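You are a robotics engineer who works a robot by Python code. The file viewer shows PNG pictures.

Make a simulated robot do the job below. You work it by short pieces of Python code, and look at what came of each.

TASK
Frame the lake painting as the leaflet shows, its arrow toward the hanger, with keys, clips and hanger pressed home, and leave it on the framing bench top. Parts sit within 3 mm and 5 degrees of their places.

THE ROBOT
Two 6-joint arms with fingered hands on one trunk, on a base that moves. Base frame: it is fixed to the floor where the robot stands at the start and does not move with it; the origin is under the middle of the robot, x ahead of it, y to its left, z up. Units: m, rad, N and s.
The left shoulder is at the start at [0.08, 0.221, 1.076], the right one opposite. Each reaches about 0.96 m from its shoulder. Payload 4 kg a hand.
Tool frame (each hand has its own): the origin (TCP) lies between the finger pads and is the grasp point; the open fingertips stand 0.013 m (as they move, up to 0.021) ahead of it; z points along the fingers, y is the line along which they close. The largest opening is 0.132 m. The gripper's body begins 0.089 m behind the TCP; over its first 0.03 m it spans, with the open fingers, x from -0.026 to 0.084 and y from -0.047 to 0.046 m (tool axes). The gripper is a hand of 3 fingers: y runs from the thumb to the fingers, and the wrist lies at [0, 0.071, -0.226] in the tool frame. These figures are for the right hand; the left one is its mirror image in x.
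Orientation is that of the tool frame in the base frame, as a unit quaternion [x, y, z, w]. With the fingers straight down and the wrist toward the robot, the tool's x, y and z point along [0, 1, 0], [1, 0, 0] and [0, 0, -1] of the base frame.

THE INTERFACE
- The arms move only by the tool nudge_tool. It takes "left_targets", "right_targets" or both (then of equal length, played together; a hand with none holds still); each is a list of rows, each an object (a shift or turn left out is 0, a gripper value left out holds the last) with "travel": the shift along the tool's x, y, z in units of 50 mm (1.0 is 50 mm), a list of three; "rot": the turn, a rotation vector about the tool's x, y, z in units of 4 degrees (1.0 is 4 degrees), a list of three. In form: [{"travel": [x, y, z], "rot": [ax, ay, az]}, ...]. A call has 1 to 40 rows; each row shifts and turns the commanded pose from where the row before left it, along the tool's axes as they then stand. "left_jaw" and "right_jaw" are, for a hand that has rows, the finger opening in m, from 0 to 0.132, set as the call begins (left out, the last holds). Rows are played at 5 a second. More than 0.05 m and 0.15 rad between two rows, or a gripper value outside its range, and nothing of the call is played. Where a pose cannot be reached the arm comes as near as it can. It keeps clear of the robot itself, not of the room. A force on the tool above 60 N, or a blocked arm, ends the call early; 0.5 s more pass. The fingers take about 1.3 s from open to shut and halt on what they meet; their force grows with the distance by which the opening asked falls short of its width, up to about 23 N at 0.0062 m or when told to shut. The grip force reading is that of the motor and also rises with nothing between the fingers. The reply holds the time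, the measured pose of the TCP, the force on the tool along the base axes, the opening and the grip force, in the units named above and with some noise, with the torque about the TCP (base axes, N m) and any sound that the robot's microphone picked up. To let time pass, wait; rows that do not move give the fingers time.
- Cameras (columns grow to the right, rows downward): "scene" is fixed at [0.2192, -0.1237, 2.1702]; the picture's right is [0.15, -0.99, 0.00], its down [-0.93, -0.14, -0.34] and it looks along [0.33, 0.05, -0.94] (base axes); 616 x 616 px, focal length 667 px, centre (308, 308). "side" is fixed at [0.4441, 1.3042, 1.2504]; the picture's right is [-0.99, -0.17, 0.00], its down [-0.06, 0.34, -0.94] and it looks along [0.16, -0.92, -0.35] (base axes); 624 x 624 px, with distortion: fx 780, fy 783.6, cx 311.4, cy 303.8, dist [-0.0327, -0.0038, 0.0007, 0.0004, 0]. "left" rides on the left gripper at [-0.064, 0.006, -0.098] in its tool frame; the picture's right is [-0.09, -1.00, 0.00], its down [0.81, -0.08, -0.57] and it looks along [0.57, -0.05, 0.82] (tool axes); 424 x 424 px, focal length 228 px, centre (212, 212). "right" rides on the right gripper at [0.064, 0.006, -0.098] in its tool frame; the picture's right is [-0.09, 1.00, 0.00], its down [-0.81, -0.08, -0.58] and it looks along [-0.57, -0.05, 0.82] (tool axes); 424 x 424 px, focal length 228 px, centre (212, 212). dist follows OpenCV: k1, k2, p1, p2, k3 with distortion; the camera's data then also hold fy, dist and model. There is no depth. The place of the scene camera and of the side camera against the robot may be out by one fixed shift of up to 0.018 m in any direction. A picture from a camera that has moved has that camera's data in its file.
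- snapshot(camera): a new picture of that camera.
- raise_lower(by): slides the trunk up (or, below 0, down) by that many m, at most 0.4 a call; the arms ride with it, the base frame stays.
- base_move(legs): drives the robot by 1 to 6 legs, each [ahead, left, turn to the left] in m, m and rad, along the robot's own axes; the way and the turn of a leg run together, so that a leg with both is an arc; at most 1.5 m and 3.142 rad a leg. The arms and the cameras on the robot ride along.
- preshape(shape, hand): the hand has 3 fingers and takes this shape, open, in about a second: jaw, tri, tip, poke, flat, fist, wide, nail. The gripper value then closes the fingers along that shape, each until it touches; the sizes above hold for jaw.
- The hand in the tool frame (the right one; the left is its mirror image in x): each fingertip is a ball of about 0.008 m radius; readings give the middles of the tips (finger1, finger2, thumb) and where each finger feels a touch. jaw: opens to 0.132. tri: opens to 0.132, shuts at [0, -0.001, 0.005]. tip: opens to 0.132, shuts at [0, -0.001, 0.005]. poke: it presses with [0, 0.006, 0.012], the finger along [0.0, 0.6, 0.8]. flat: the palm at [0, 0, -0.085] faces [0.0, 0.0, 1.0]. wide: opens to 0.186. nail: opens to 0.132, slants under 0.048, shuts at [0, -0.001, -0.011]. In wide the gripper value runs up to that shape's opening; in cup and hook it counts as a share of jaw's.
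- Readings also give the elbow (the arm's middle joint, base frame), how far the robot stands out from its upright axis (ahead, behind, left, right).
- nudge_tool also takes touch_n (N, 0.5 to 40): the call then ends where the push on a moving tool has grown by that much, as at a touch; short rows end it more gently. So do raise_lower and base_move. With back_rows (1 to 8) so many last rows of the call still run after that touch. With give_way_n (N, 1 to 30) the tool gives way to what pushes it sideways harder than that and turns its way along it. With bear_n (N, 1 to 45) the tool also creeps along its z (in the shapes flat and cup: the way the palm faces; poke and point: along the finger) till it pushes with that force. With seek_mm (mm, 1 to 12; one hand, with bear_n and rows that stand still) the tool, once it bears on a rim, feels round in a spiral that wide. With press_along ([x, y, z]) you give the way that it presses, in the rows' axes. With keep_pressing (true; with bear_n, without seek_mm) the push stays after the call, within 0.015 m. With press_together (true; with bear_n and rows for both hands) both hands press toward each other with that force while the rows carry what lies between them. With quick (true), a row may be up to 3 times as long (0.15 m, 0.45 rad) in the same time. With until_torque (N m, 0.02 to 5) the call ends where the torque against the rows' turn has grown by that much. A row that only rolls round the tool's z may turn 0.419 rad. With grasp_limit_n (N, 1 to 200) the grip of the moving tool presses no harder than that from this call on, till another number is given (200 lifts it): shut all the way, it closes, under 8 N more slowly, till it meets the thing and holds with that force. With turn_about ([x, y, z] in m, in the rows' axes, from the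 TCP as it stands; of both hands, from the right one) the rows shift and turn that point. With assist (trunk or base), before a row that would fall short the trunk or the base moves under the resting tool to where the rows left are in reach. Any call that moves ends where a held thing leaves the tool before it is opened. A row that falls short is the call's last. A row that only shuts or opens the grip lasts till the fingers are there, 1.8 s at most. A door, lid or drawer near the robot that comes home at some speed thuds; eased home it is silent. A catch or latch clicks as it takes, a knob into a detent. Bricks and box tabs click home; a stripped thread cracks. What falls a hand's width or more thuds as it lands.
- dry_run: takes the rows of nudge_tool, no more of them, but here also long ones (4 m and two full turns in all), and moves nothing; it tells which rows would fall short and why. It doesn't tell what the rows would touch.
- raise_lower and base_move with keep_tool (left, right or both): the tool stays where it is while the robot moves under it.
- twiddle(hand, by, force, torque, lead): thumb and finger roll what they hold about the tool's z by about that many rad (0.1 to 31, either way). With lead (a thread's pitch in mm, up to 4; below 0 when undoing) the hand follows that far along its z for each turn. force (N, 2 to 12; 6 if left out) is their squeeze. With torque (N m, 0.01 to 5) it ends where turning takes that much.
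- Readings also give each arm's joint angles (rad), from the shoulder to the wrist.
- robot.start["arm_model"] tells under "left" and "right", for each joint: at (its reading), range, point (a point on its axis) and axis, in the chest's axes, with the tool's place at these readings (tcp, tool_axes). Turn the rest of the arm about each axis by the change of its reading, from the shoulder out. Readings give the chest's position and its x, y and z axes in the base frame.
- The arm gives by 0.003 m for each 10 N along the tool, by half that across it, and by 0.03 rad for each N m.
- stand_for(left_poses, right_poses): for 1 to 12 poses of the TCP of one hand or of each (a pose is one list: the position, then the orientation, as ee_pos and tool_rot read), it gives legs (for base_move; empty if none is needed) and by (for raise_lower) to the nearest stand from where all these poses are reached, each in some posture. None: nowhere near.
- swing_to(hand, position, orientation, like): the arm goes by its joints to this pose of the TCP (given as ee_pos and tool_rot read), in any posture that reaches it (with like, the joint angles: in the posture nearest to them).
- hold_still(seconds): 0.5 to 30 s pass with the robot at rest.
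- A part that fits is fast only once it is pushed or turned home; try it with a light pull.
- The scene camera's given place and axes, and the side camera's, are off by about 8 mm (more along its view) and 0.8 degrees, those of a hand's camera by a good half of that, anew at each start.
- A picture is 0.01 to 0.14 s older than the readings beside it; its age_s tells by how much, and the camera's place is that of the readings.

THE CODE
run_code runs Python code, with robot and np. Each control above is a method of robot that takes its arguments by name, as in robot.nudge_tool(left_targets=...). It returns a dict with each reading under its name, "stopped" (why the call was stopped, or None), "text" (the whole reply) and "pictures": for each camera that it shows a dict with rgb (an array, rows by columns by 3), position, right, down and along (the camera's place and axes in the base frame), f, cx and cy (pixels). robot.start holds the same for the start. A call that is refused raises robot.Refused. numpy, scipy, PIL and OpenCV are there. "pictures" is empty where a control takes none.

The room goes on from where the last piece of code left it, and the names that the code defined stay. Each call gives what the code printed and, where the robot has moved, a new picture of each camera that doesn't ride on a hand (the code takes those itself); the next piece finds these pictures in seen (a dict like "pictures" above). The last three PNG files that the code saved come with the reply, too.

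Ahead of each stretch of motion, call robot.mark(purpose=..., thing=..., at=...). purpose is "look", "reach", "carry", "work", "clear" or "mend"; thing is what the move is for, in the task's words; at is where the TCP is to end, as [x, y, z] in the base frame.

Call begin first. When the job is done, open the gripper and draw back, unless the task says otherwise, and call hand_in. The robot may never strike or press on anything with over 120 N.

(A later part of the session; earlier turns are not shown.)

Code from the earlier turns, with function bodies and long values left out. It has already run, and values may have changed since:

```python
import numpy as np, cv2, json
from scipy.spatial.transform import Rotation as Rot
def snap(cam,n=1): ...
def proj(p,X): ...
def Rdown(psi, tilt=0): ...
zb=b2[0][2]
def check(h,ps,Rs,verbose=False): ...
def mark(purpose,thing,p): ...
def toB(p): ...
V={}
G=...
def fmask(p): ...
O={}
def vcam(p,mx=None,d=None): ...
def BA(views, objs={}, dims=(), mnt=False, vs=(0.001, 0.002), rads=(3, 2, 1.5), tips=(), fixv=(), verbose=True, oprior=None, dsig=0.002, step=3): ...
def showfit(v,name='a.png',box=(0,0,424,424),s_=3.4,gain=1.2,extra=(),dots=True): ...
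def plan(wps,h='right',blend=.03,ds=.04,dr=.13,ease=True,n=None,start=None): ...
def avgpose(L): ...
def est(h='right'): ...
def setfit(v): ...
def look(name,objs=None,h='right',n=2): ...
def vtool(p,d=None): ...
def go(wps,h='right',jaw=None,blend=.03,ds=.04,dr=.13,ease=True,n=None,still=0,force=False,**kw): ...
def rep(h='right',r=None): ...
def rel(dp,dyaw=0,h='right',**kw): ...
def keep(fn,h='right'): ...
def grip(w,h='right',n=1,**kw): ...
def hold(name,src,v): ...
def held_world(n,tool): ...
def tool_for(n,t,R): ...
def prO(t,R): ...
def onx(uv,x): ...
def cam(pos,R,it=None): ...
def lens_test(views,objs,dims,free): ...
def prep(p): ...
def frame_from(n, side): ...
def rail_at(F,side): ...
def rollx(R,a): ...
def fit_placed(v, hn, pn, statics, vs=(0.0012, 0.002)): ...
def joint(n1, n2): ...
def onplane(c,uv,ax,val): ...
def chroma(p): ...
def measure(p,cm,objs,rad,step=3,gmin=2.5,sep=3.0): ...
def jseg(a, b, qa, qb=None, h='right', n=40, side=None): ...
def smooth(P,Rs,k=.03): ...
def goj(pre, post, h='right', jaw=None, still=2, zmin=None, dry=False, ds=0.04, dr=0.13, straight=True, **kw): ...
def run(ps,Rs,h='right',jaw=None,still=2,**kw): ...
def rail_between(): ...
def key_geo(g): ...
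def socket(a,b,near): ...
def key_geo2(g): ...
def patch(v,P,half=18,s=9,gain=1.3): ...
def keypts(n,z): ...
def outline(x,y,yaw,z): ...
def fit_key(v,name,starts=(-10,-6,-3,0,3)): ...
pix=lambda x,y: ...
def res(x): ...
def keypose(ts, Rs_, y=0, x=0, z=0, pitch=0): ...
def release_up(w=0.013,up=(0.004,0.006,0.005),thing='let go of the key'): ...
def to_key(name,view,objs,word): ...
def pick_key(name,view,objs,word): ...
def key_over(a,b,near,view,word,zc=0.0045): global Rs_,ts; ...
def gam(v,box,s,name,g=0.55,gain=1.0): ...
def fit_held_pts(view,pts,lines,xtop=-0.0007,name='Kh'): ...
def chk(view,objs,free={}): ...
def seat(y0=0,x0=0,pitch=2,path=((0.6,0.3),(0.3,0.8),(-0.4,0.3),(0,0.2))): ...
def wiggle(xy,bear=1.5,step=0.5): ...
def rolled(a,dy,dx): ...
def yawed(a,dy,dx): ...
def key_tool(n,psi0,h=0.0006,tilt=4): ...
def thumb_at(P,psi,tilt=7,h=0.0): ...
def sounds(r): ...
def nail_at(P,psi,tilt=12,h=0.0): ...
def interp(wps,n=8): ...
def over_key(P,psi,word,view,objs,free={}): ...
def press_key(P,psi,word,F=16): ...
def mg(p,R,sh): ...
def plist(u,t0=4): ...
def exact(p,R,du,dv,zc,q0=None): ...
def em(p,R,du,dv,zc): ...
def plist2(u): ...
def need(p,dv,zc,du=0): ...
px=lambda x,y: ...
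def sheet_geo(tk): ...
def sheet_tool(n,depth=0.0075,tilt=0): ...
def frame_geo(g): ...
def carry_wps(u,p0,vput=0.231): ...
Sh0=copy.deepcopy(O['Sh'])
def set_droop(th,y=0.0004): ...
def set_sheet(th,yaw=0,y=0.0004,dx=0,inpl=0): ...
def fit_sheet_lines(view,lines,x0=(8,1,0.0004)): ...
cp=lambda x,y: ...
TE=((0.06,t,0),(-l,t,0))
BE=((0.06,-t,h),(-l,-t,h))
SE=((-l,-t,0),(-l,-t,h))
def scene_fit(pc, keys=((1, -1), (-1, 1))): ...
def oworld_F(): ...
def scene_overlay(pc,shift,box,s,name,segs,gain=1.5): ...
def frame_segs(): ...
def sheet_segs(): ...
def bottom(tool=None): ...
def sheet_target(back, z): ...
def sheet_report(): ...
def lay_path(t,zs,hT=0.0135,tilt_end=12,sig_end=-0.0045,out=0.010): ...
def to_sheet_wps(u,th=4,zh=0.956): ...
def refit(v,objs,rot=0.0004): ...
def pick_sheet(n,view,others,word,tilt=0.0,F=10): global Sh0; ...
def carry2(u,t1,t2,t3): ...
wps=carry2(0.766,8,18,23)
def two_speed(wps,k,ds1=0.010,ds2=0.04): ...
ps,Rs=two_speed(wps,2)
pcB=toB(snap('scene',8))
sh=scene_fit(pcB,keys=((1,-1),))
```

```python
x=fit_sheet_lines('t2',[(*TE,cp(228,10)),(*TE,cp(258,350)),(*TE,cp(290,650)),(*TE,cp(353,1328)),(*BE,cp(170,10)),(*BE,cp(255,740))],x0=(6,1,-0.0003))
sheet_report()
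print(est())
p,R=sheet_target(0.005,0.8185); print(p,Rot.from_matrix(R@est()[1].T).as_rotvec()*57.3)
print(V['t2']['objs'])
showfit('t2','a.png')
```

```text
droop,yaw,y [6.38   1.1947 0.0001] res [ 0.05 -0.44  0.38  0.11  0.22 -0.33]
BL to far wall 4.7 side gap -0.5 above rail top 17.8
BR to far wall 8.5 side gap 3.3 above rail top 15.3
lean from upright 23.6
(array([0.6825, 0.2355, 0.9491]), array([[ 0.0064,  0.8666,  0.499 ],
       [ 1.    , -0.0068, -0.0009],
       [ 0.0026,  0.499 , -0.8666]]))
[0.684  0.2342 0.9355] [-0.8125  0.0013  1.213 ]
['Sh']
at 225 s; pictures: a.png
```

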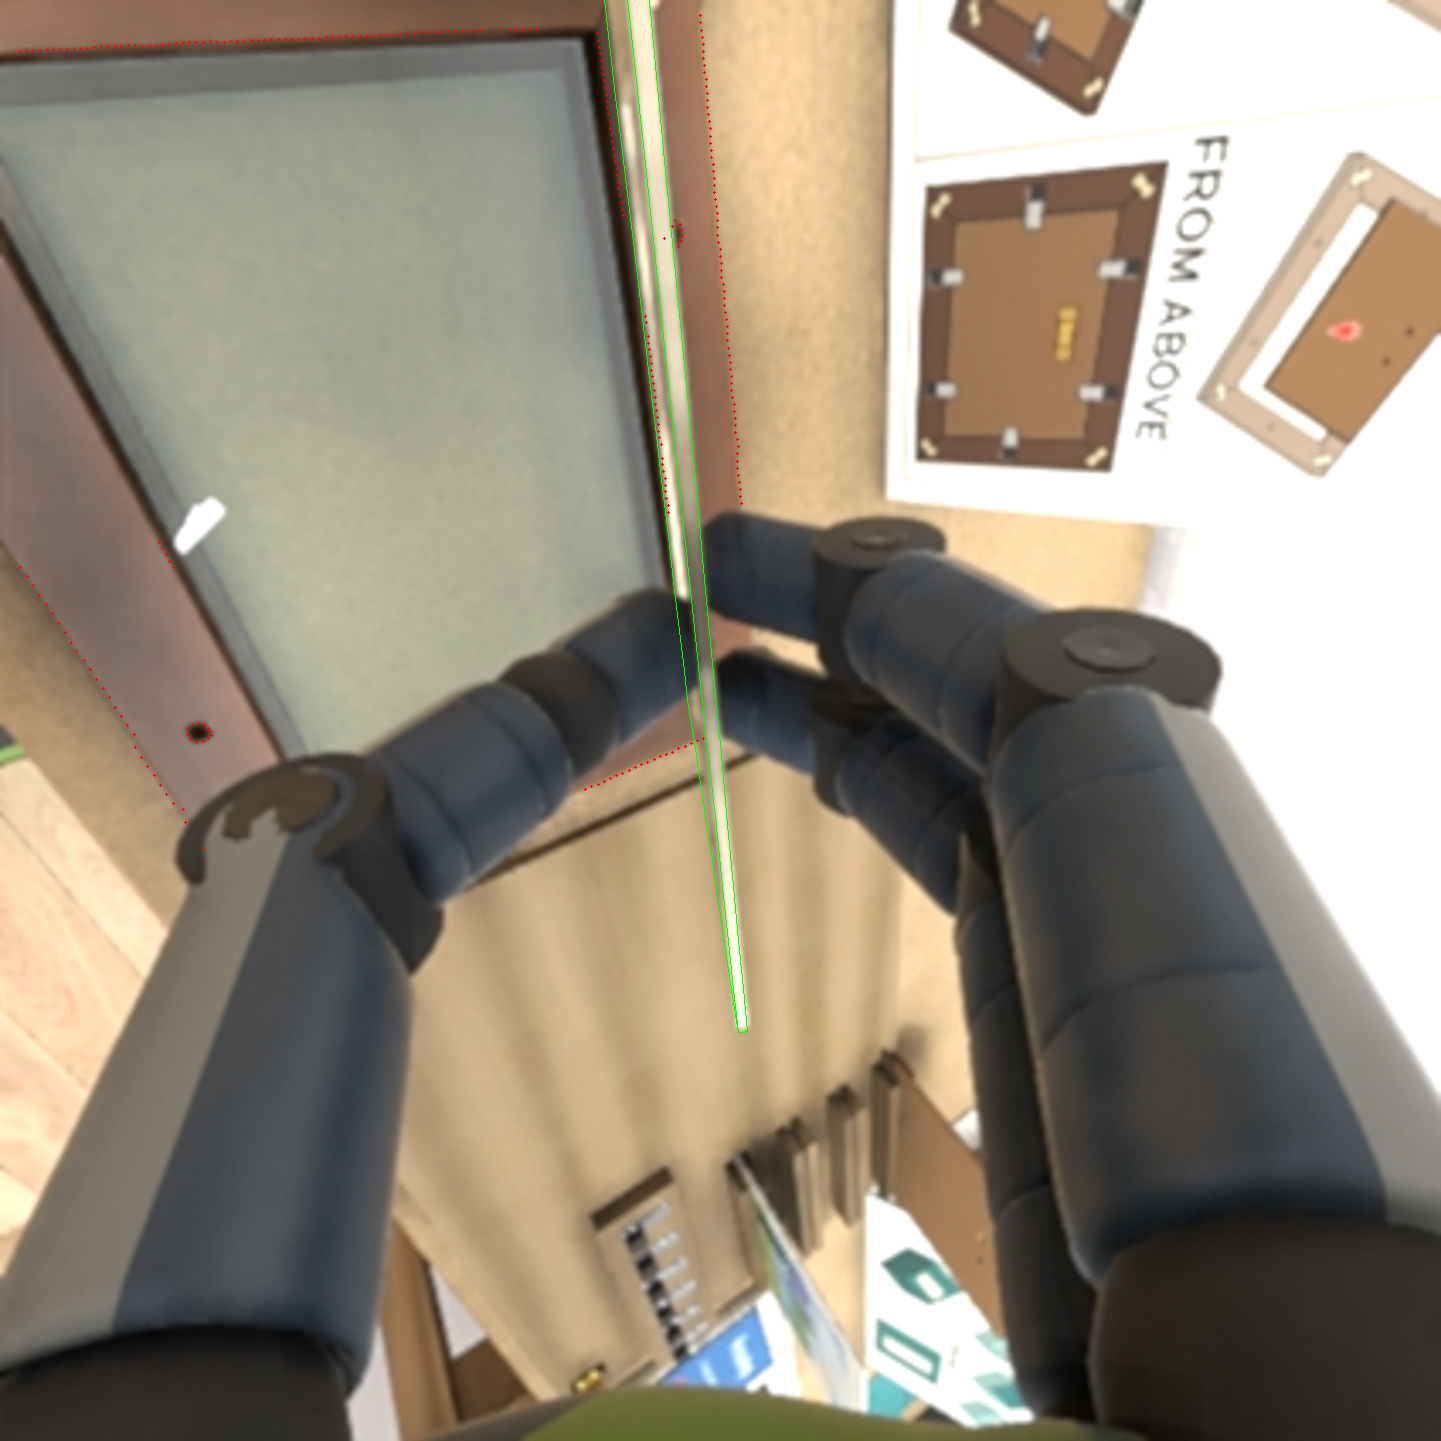

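```python
p,R=sheet_target(0.006,0.8190)
p=p+np.array([0,-0.0004,0])
mark('carry','mat',p)
r=go([(p,R)],ds=0.007,still=2)
look('t3',['F','Sh'],n=4)
V['t3']['objs']=['F']; V['t3']['d']=np.zeros(6)
BA(['t3'],{},vs=(0.001,0.0004),step=2,rads=(3,2,1.5)); setfit('t3')
V['t3']['objs']=['F','Sh']
sheet_report(); showfit('t3','a.png')
```

```text
check right rows 4 min margins [1.1  1.21 1.04 2.74 0.3  2.23] ik err 0.0000 max dq 0.02 end q [-0.76  0.07  1.48  0.11 -1.68  0.75]
t 225.9 right p [0.6849 0.233  0.935 ] psi 1.5 F [ 0.3 -0.4 -0. ] w 0.0 grip 10.2 stopped None
    {'right_touch': [[0.012, 0.0011, 0.0042], [-0.0104, 0.0014, 0.0058], [0.0005, -0.0012, 0.0041]]}
   cam [0.6825 0.2323 0.9359] err mm [-0.5 -1.5 -0.1] deg [-0.04 -0.12  0.25]
t3 d [ 0.47 -0.48 -0.91] [-0.01 -0.01  0.01] {'F': (245, 0.27)}
BL to far wall 5.5 side gap 2.8 above rail top 2.4
BR to far wall 5.1 side gap -0.0 above rail top 2.5
lean from upright 23.6
at 226 s; pictures: scene, side, a.png
```

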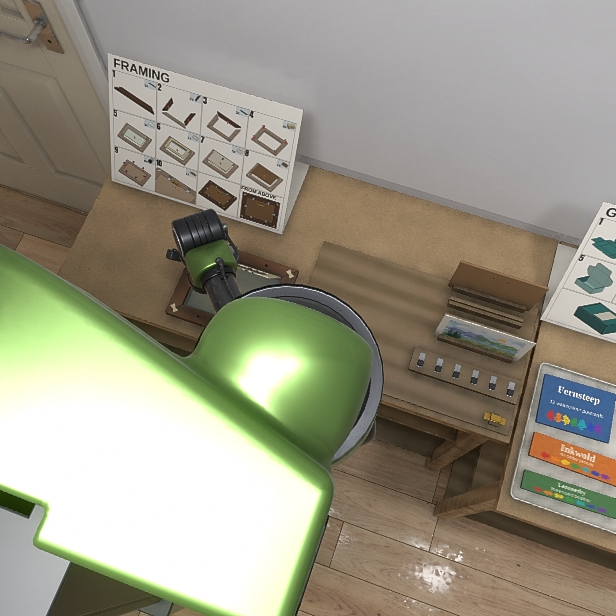

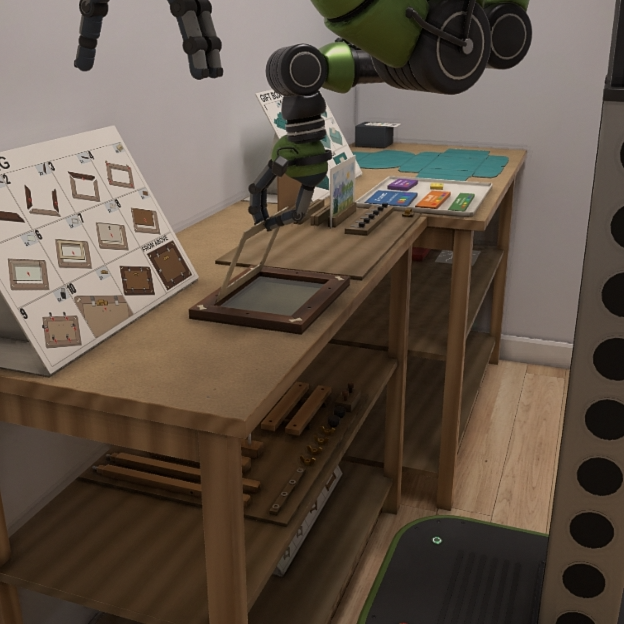

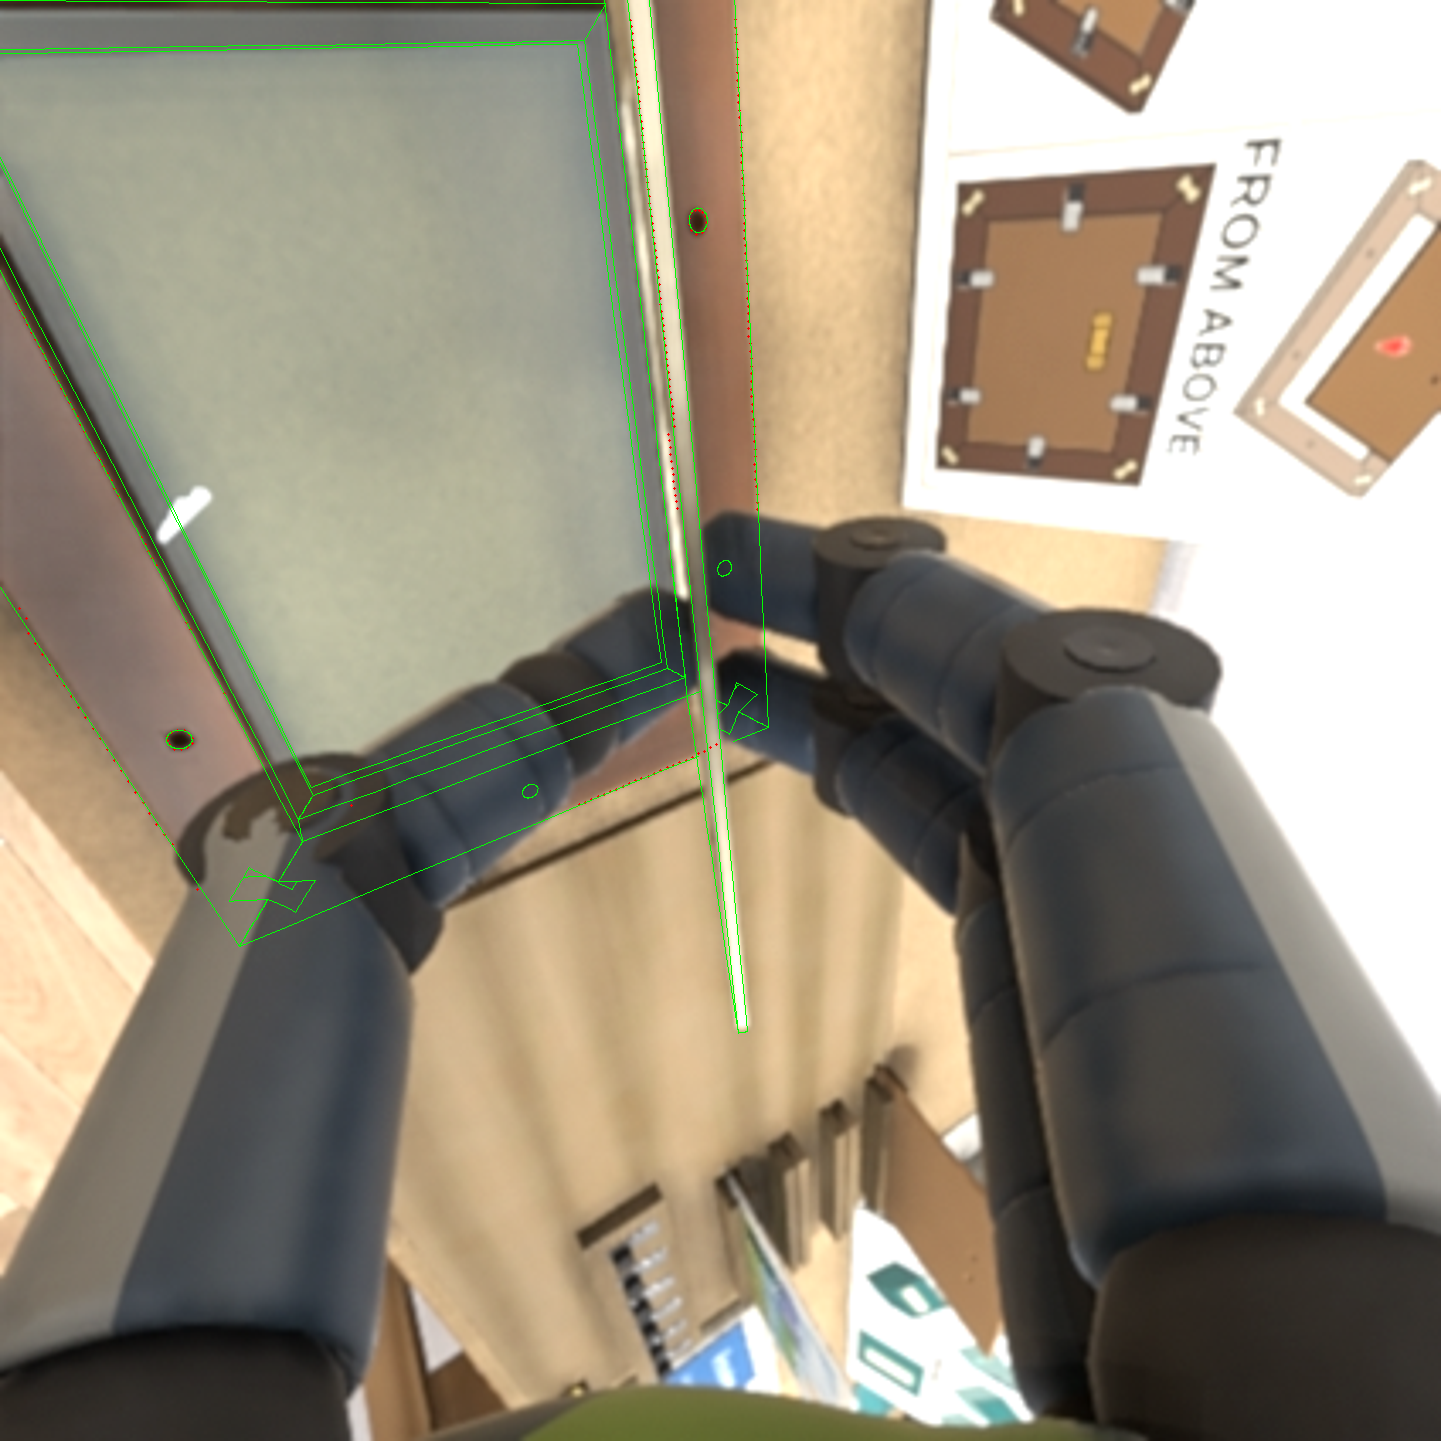

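```python
def avg(cam,n=4):
    return toB(snap(cam,n))
pc=avg('scene'); sh=scene_fit(pc,keys=((1,-1),(-1,1)))
s_=np.mean(sh,0)
scene_overlay(pc,s_,np.array([160,235,310,330]),9,'a.png',frame_segs()+sheet_segs())
scene_overlay(pc,s_,np.array([160,235,310,330]),9,'b.png',[],gain=2.0)
ps_=avg('side')
scene_overlay(ps_,np.zeros(2),np.array([180,195,360,340]),8,'c.png',[],gain=2.0)
```

```text
key 1 -1 [289.58 273.5 ] shift [-3.91 -3.8 ]
key -1 1 [173.58 307.35] shift [-3.93 -4.77]
at 226 s; pictures: a.png, b.png, c.png
```

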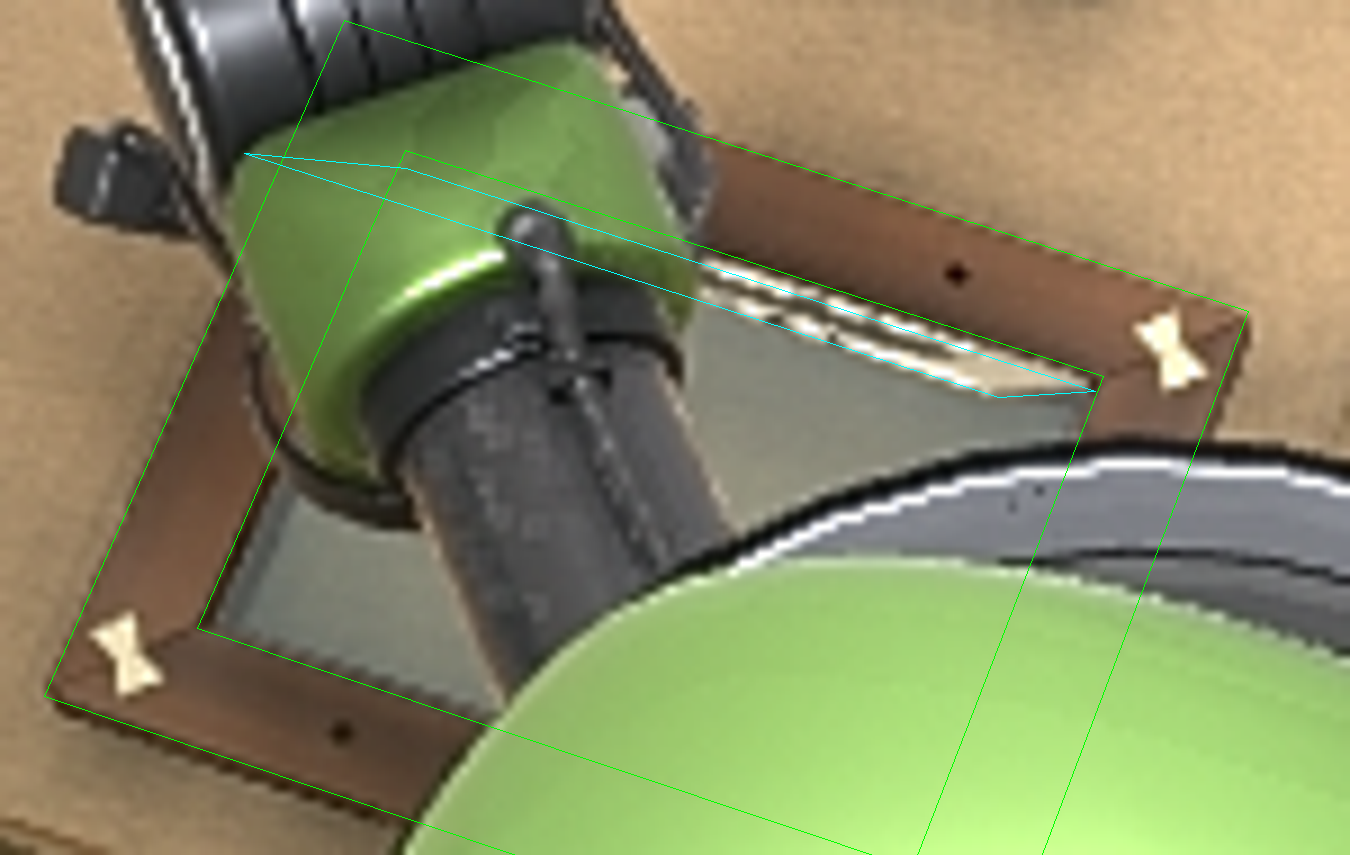

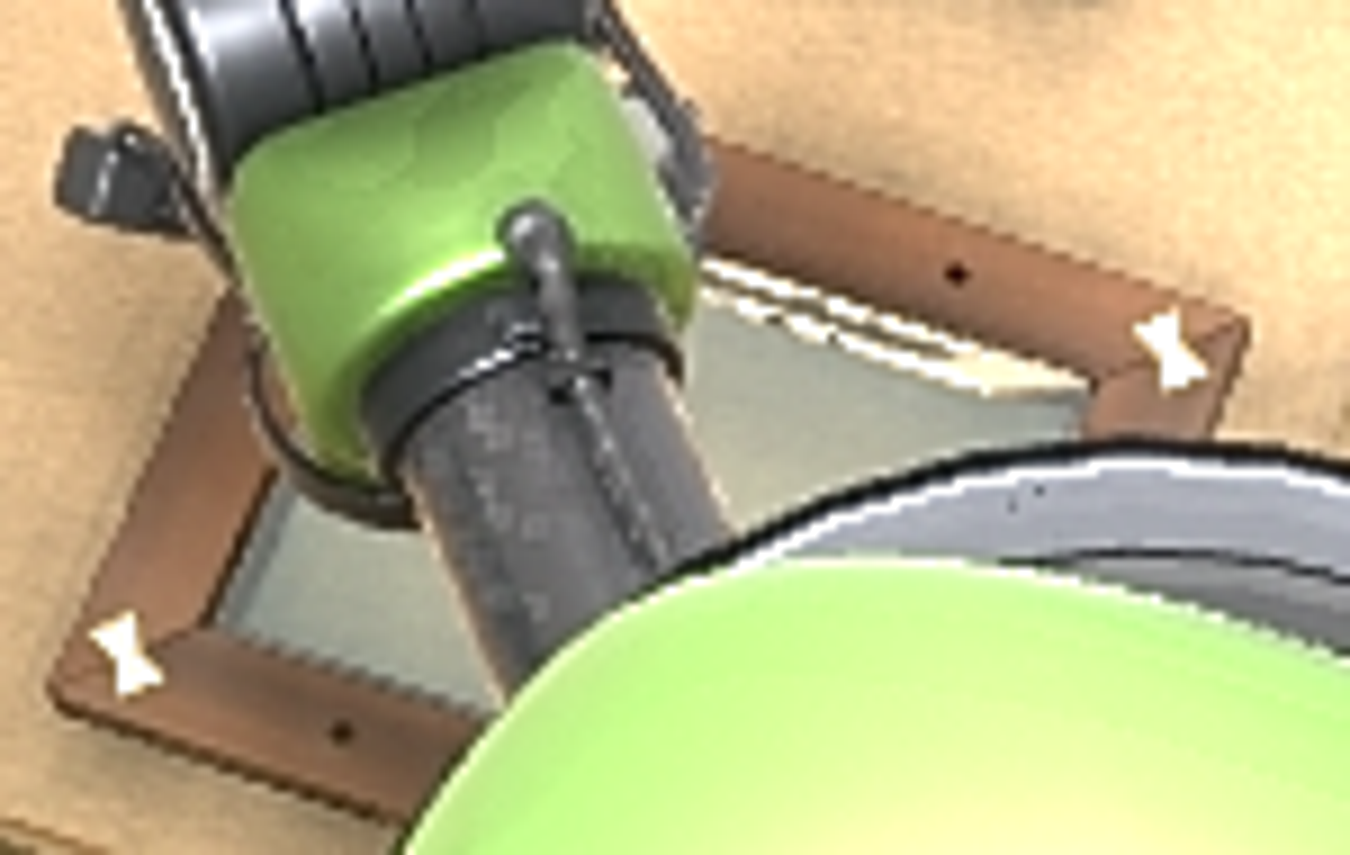

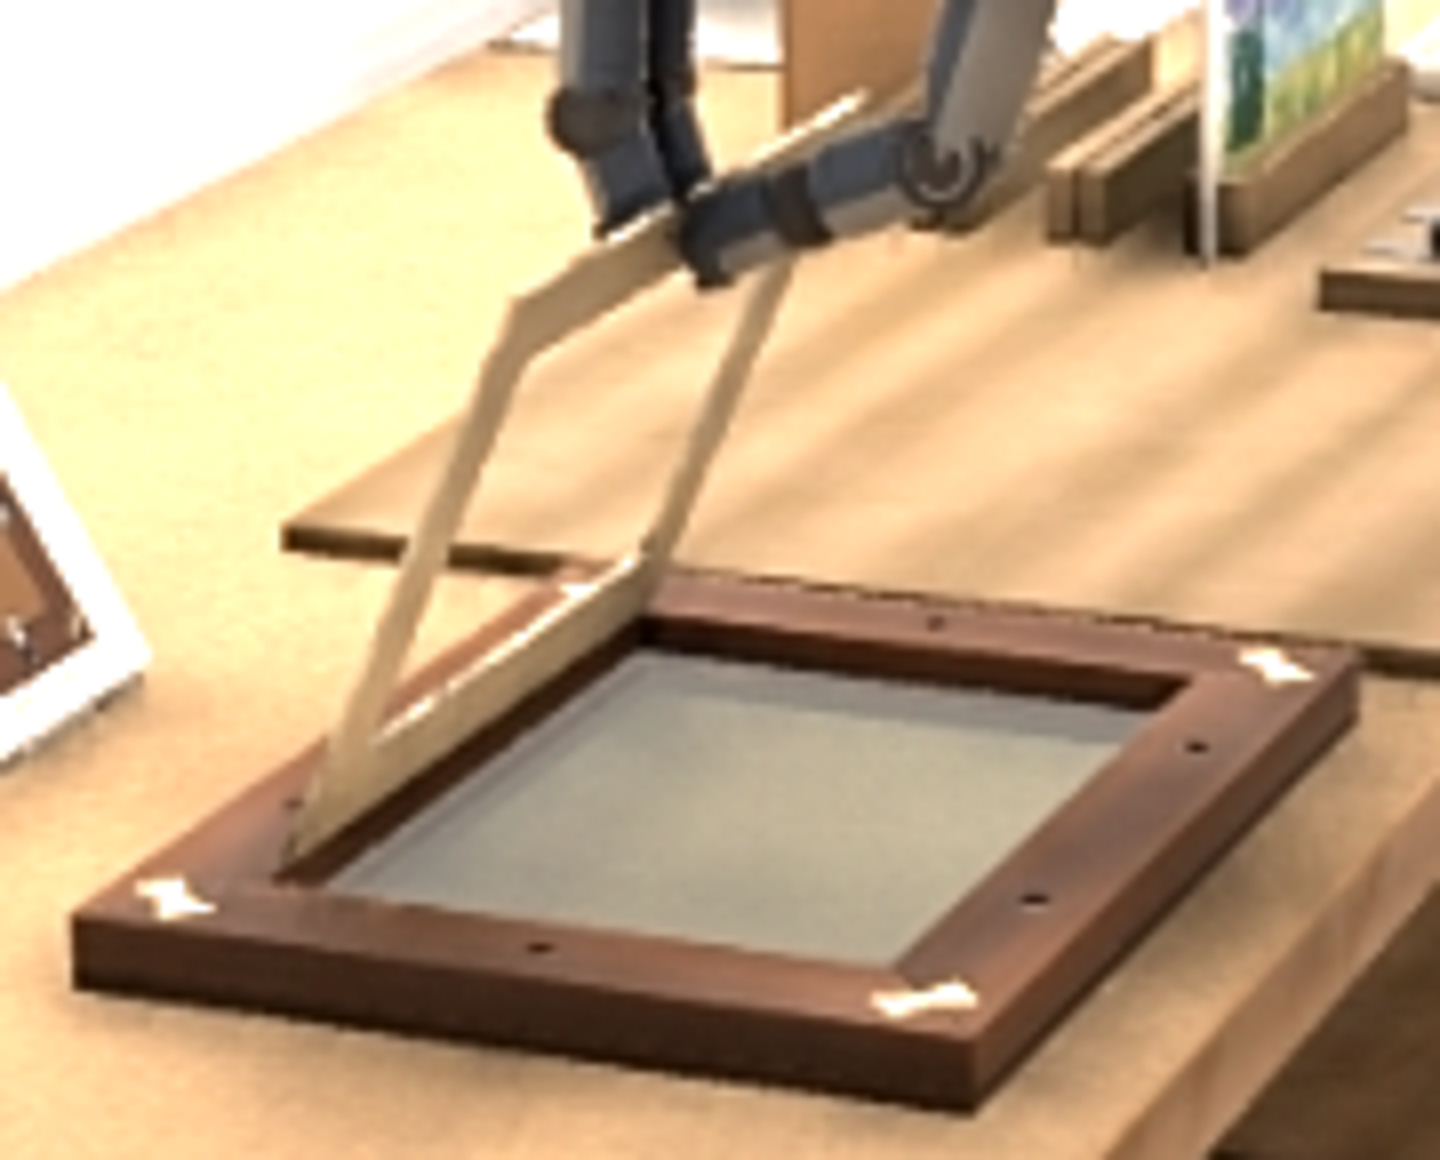

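```python
zs=zb+0.0068
p1,R1=sheet_target(0.0058,0.8172); p1=p1+np.array([0,-0.0004,0])
p2,R2=sheet_target(0.0058,zs-0.0005); p2=p2+np.array([0,-0.0004,0])
mark('carry','mat',p2)
r=go([(p1,R1),(p2,R2)],ds=0.0022,blend=0.0005,ease=False,touch_n=3,still=1)
look('t4',['F'],n=4)
V['t4']['d']=np.zeros(6)
BA(['t4'],{},vs=(0.001,0.0004),step=2,rads=(3,2,1.5)); setfit('t4')
V['t4']['objs']=['F','Sh']
sheet_report(); showfit('t4','a.png')
ps_=avg('side')
scene_overlay(ps_,np.zeros(2),np.array([180,195,360,340]),8,'c.png',[],gain=2.0)
```

```text
check right rows 250 min margins [1.1  1.22 0.09 2.71 0.33 2.25] ik err 0.3295 max dq 0.24 end q [-0.74  0.11  0.57  0.08 -0.79  0.66]
Traceback (most recent call last):
  File "code165", line 5, in <module>
    r=go([(p1,R1),(p2,R2)],ds=0.0022,blend=0.0005,ease=False,touch_n=3,still=1)
  File "code30", line 24, in go
    if (m<0.0 or e>.002) and not force: raise RuntimeError('path not in reach')
                                        ^^^^^^^^^^^^^^^^^^^^^^^^^^^^^^^^^^^^^^^
RuntimeError: path not in reach
at 226 s; pictures: none, as the robot has not moved
```

```python
print(zb,zs,p1,p2,O['F'],G)
```

```text
0.26329100865279353 0.2700910086527935 [0.6831 0.2338 0.9341] [0.6831 0.2338 0.3865] {'t': 'F', 'x': array([ 0.6743,  0.2323,  0.    ,  0.    ,  0.    , -0.0052]), 'z': 'zb', 'held': False, 'R0': array([[1., 0., 0.],
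       [0., 1., 0.],
       [0., 0., 1.]])} {'Ll': np.float64(0.23836757748266205), 'Ls': np.float64(0.18812618723713642), 'W': np.float64(0.027706377394776573), 'H': np.float64(0.016020725971383962), 'lw': np.float64(0.006448474726742299), 'hl': 0.0047, 'yh': np.float64(0.014044981783569442), 'hs': np.float64(0.0483445662156267), 'hr': np.float64(0.002624542852023119), 'ys': np.float64(0.014893392724736946), 'sa': np.float64(0.0032601747088274427), 'sb': np.float64(0.006057895604121689), 'sd': np.float64(0.00927545228209013), 'sz': np.float64(0.01098462349447642), 'kl': np.float64(0.00906517273946675), 'ka': np.float64(0.002918653682678321), 'kb': np.float64(0.005639541765975243), 'kh': 0.0111, 'tipr': 0.008, 'zt': np.float64(0.806634289240574), 'rf': np.float64(0.007947031201441853), 'rt': np.float64(0.008811203748865218), 'zb': np.float64(0.7995282343599781), 'kc': 0.002, 'ki': 0.0, 'Lg': 0.1802, 'Hg': 0.1303, 'tg': 0.002, 'tm': 0.002, 'tp': 0.002, 'tb': 0.0047}
at 226 s; pictures: none, as the robot has not moved
```

```python
_go0=go
def go(wps,*a,**kw):
    for p,R in wps:
        assert 0.803<p[2]<1.25 and 0.5<p[0]<0.9 and -0.42<p[1]<0.42, ('bad waypoint',p)
    return _go0(wps,*a,**kw)
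ZB=float(G['zb']); zs=ZB+0.0068
p1,R1=sheet_target(0.0058,0.8172); p1=p1+np.array([0,-0.0004,0])
p2,R2=sheet_target(0.0058,zs-0.0005); p2=p2+np.array([0,-0.0004,0])
print(p1,p2)
assert 0.92<p2[2]<0.93
mark('carry','mat',p2)
r=go([(p1,R1),(p2,R2)],ds=0.0022,blend=0.0005,ease=False,touch_n=3,still=1)
look('t4',['F'],n=4)
V['t4']['d']=np.zeros(6)
BA(['t4'],{},vs=(0.001,0.0004),step=2,rads=(3,2,1.5)); setfit('t4')
V['t4']['objs']=['F','Sh']
sheet_report(); showfit('t4','a.png')
ps_=avg('side')
scene_overlay(ps_,np.zeros(2),np.array([180,195,360,340]),8,'c.png',[],gain=2.0)
```

```text
[0.6831 0.2338 0.9341] [0.6831 0.2338 0.9228]
check right rows 6 min margins [1.1  1.22 1.09 2.75 0.33 2.25] ik err 0.0000 max dq 0.01 end q [-0.76  0.07  1.43  0.11 -1.64  0.75]
t 227.9 right p [0.6832 0.2337 0.9248] psi 1.6 F [-0.8 -0.   0.2] w 0.0 grip 10.4 stopped stopped in row 7 (right hand): the force on the tool changed by as much as was asked; the commanded pose now lies on the row's line, as far along as the tool got
    {'right_touch': [[0.0125, 0.0022, 0.004], [-0.0113, 0.0014, 0.0053], [0.0007, -0.0016, 0.0046]], 'stopped in row 7 (right hand)': "the force on the tool changed by as much as was asked; the commanded pose now lies on the row's line, as far along as the tool got"}
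   cam [0.6834 0.2347 0.9252] err mm [0.3 0.9 2.4] deg [ 0.   -0.    0.33]
t4 d [-0.63 -0.42  0.29] [-0.01 -0.   -0.03] {'F': (243, 0.13)}
BL to far wall 6.6 side gap 1.2 above rail top -7.1
BR to far wall 5.6 side gap 1.5 above rail top -7.2
lean from upright 23.7
at 228 s; pictures: scene, side, a.png, c.png
```

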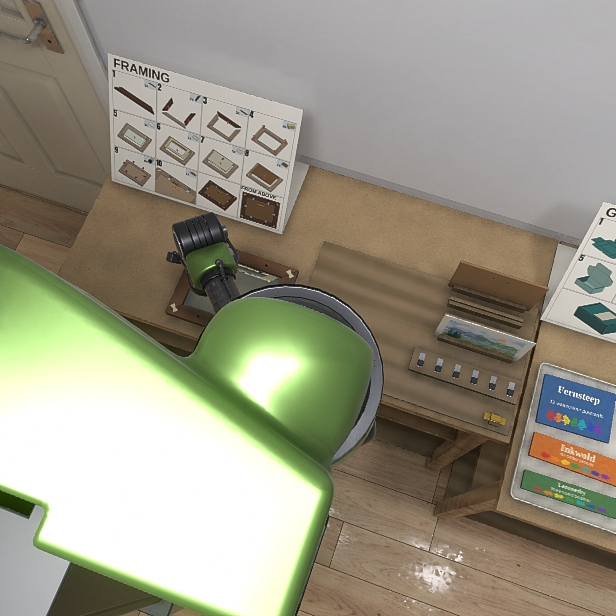

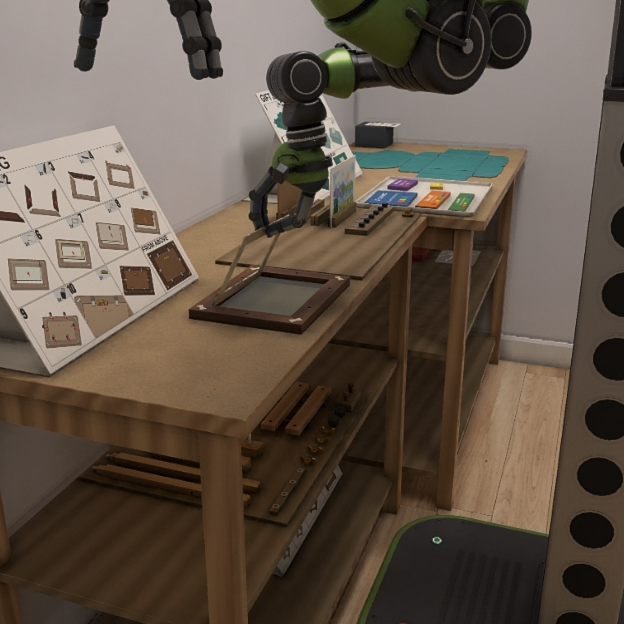

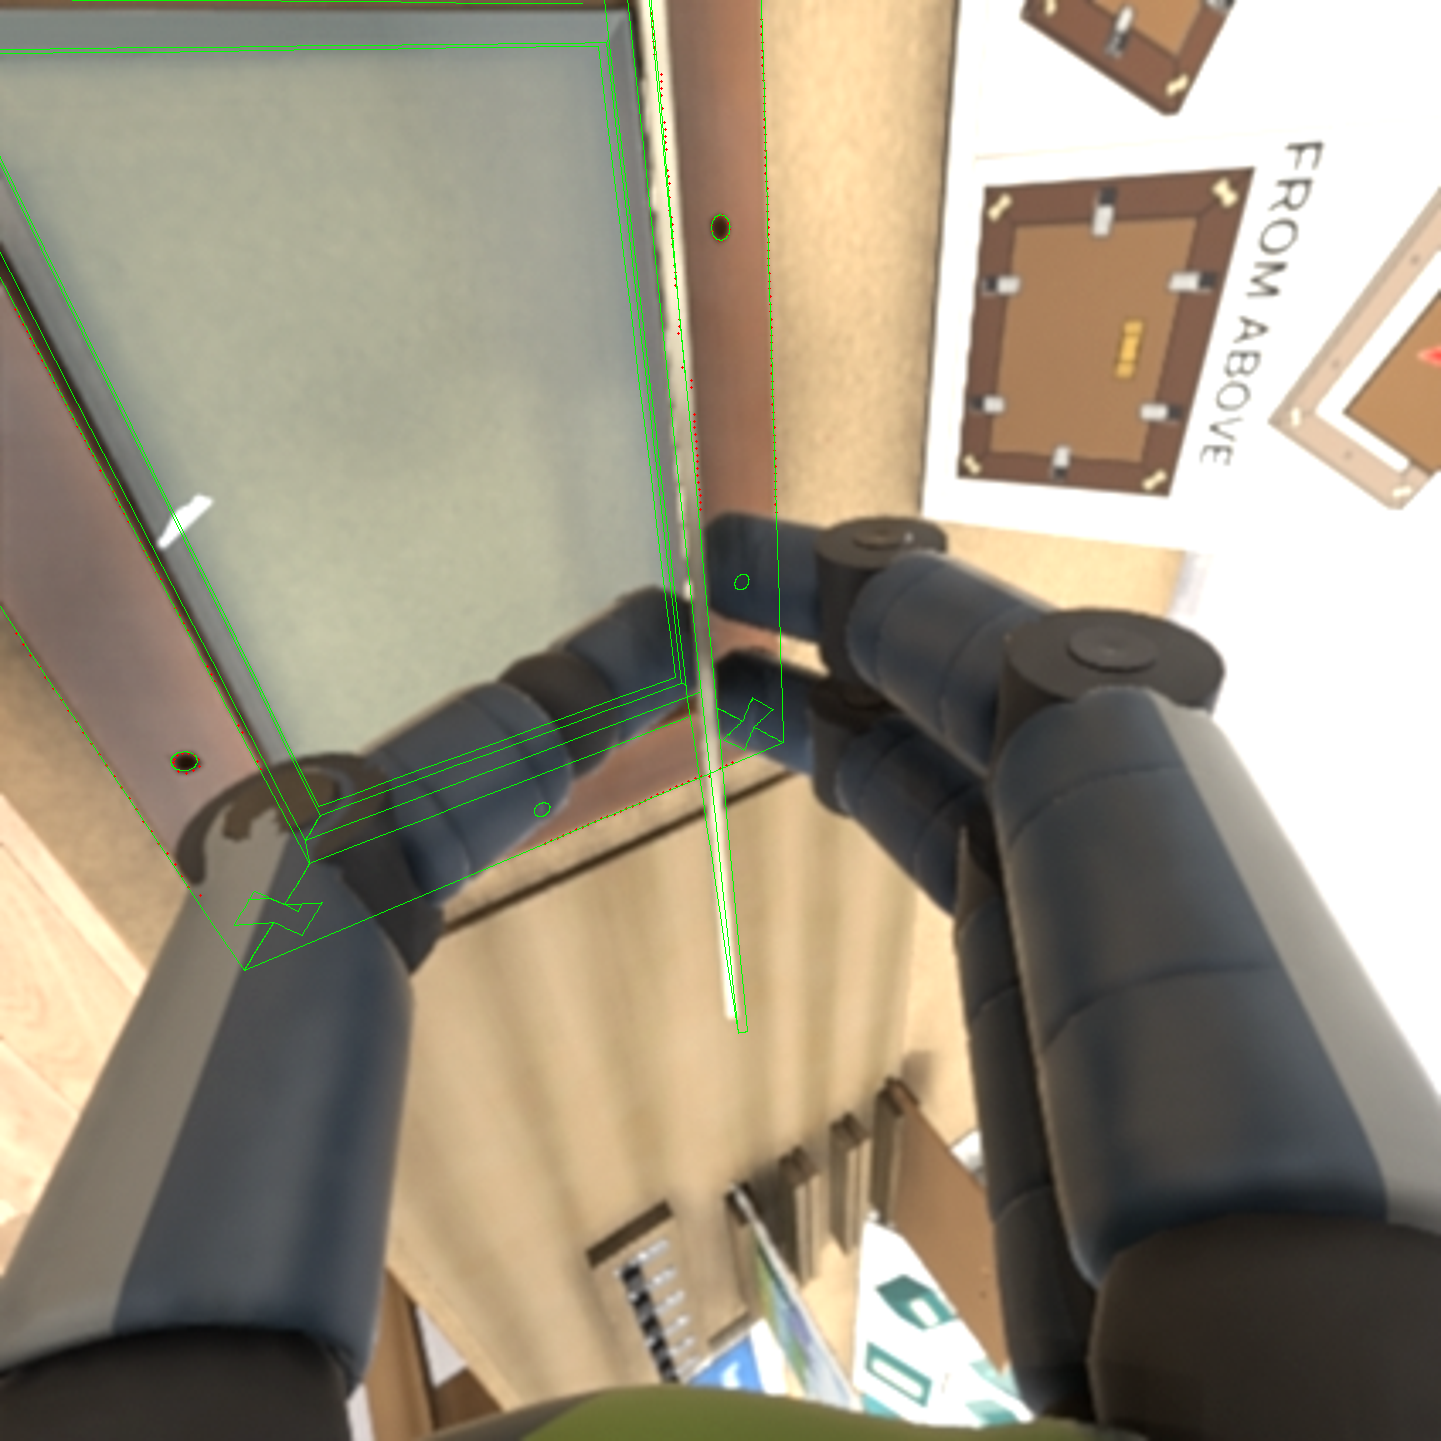

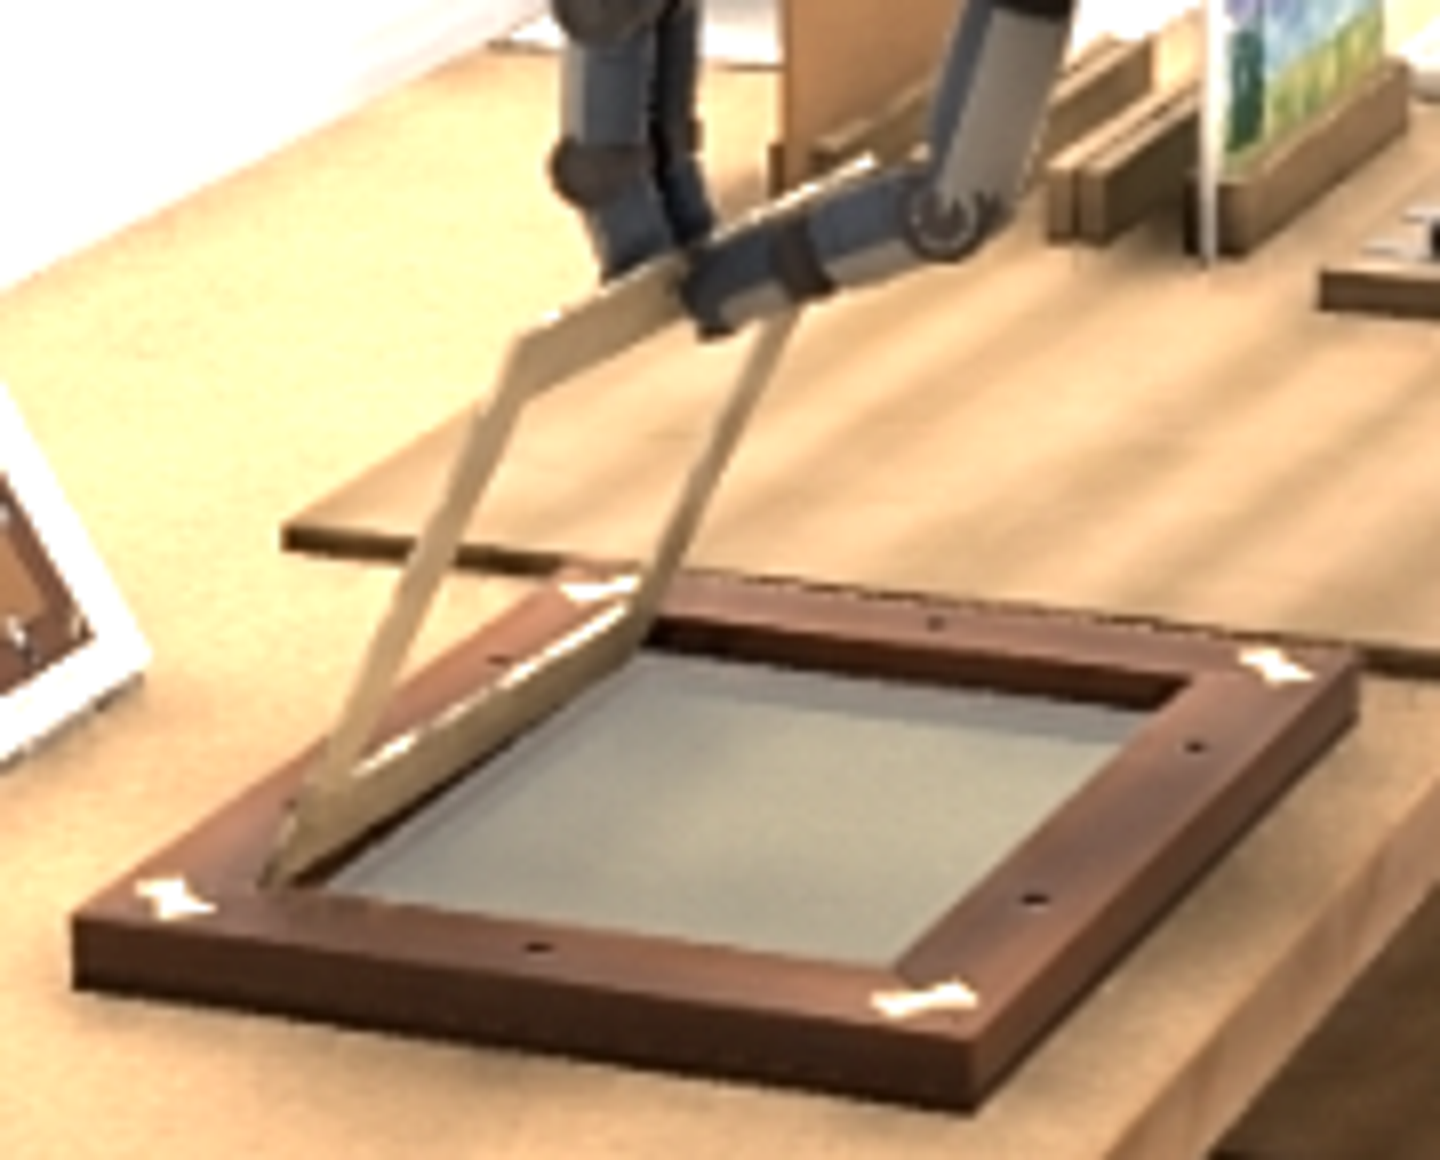

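```python
gam('t4',(180,250,250,320),14,'a.png',1.0,1.0)
gam('t3',(180,250,250,320),14,'b.png',1.0,1.0)
pc=avg('scene'); sh=scene_fit(pc,keys=((1,-1),(-1,1)))
s_=np.mean(sh,0)
scene_overlay(pc,s_,np.array([225,245,305,295]),16,'c.png',frame_segs()+sheet_segs())
t_,R_=held_world('Sh',vtool(V['t4'])); c=vcam(V['t4'])
for y in (-0.001,0.001): print(np.array(proj(c,t_+R_@np.array([-G['Lg']/2,y,0]))))
```

```text
key 1 -1 [289.57 273.51] shift [-3.92 -3.8 ]
key -1 1 [173.54 307.23] shift [-3.97 -4.89]
[217.0887 303.8498]
[219.8155 303.4382]
at 228 s; pictures: a.png, b.png, c.png
```

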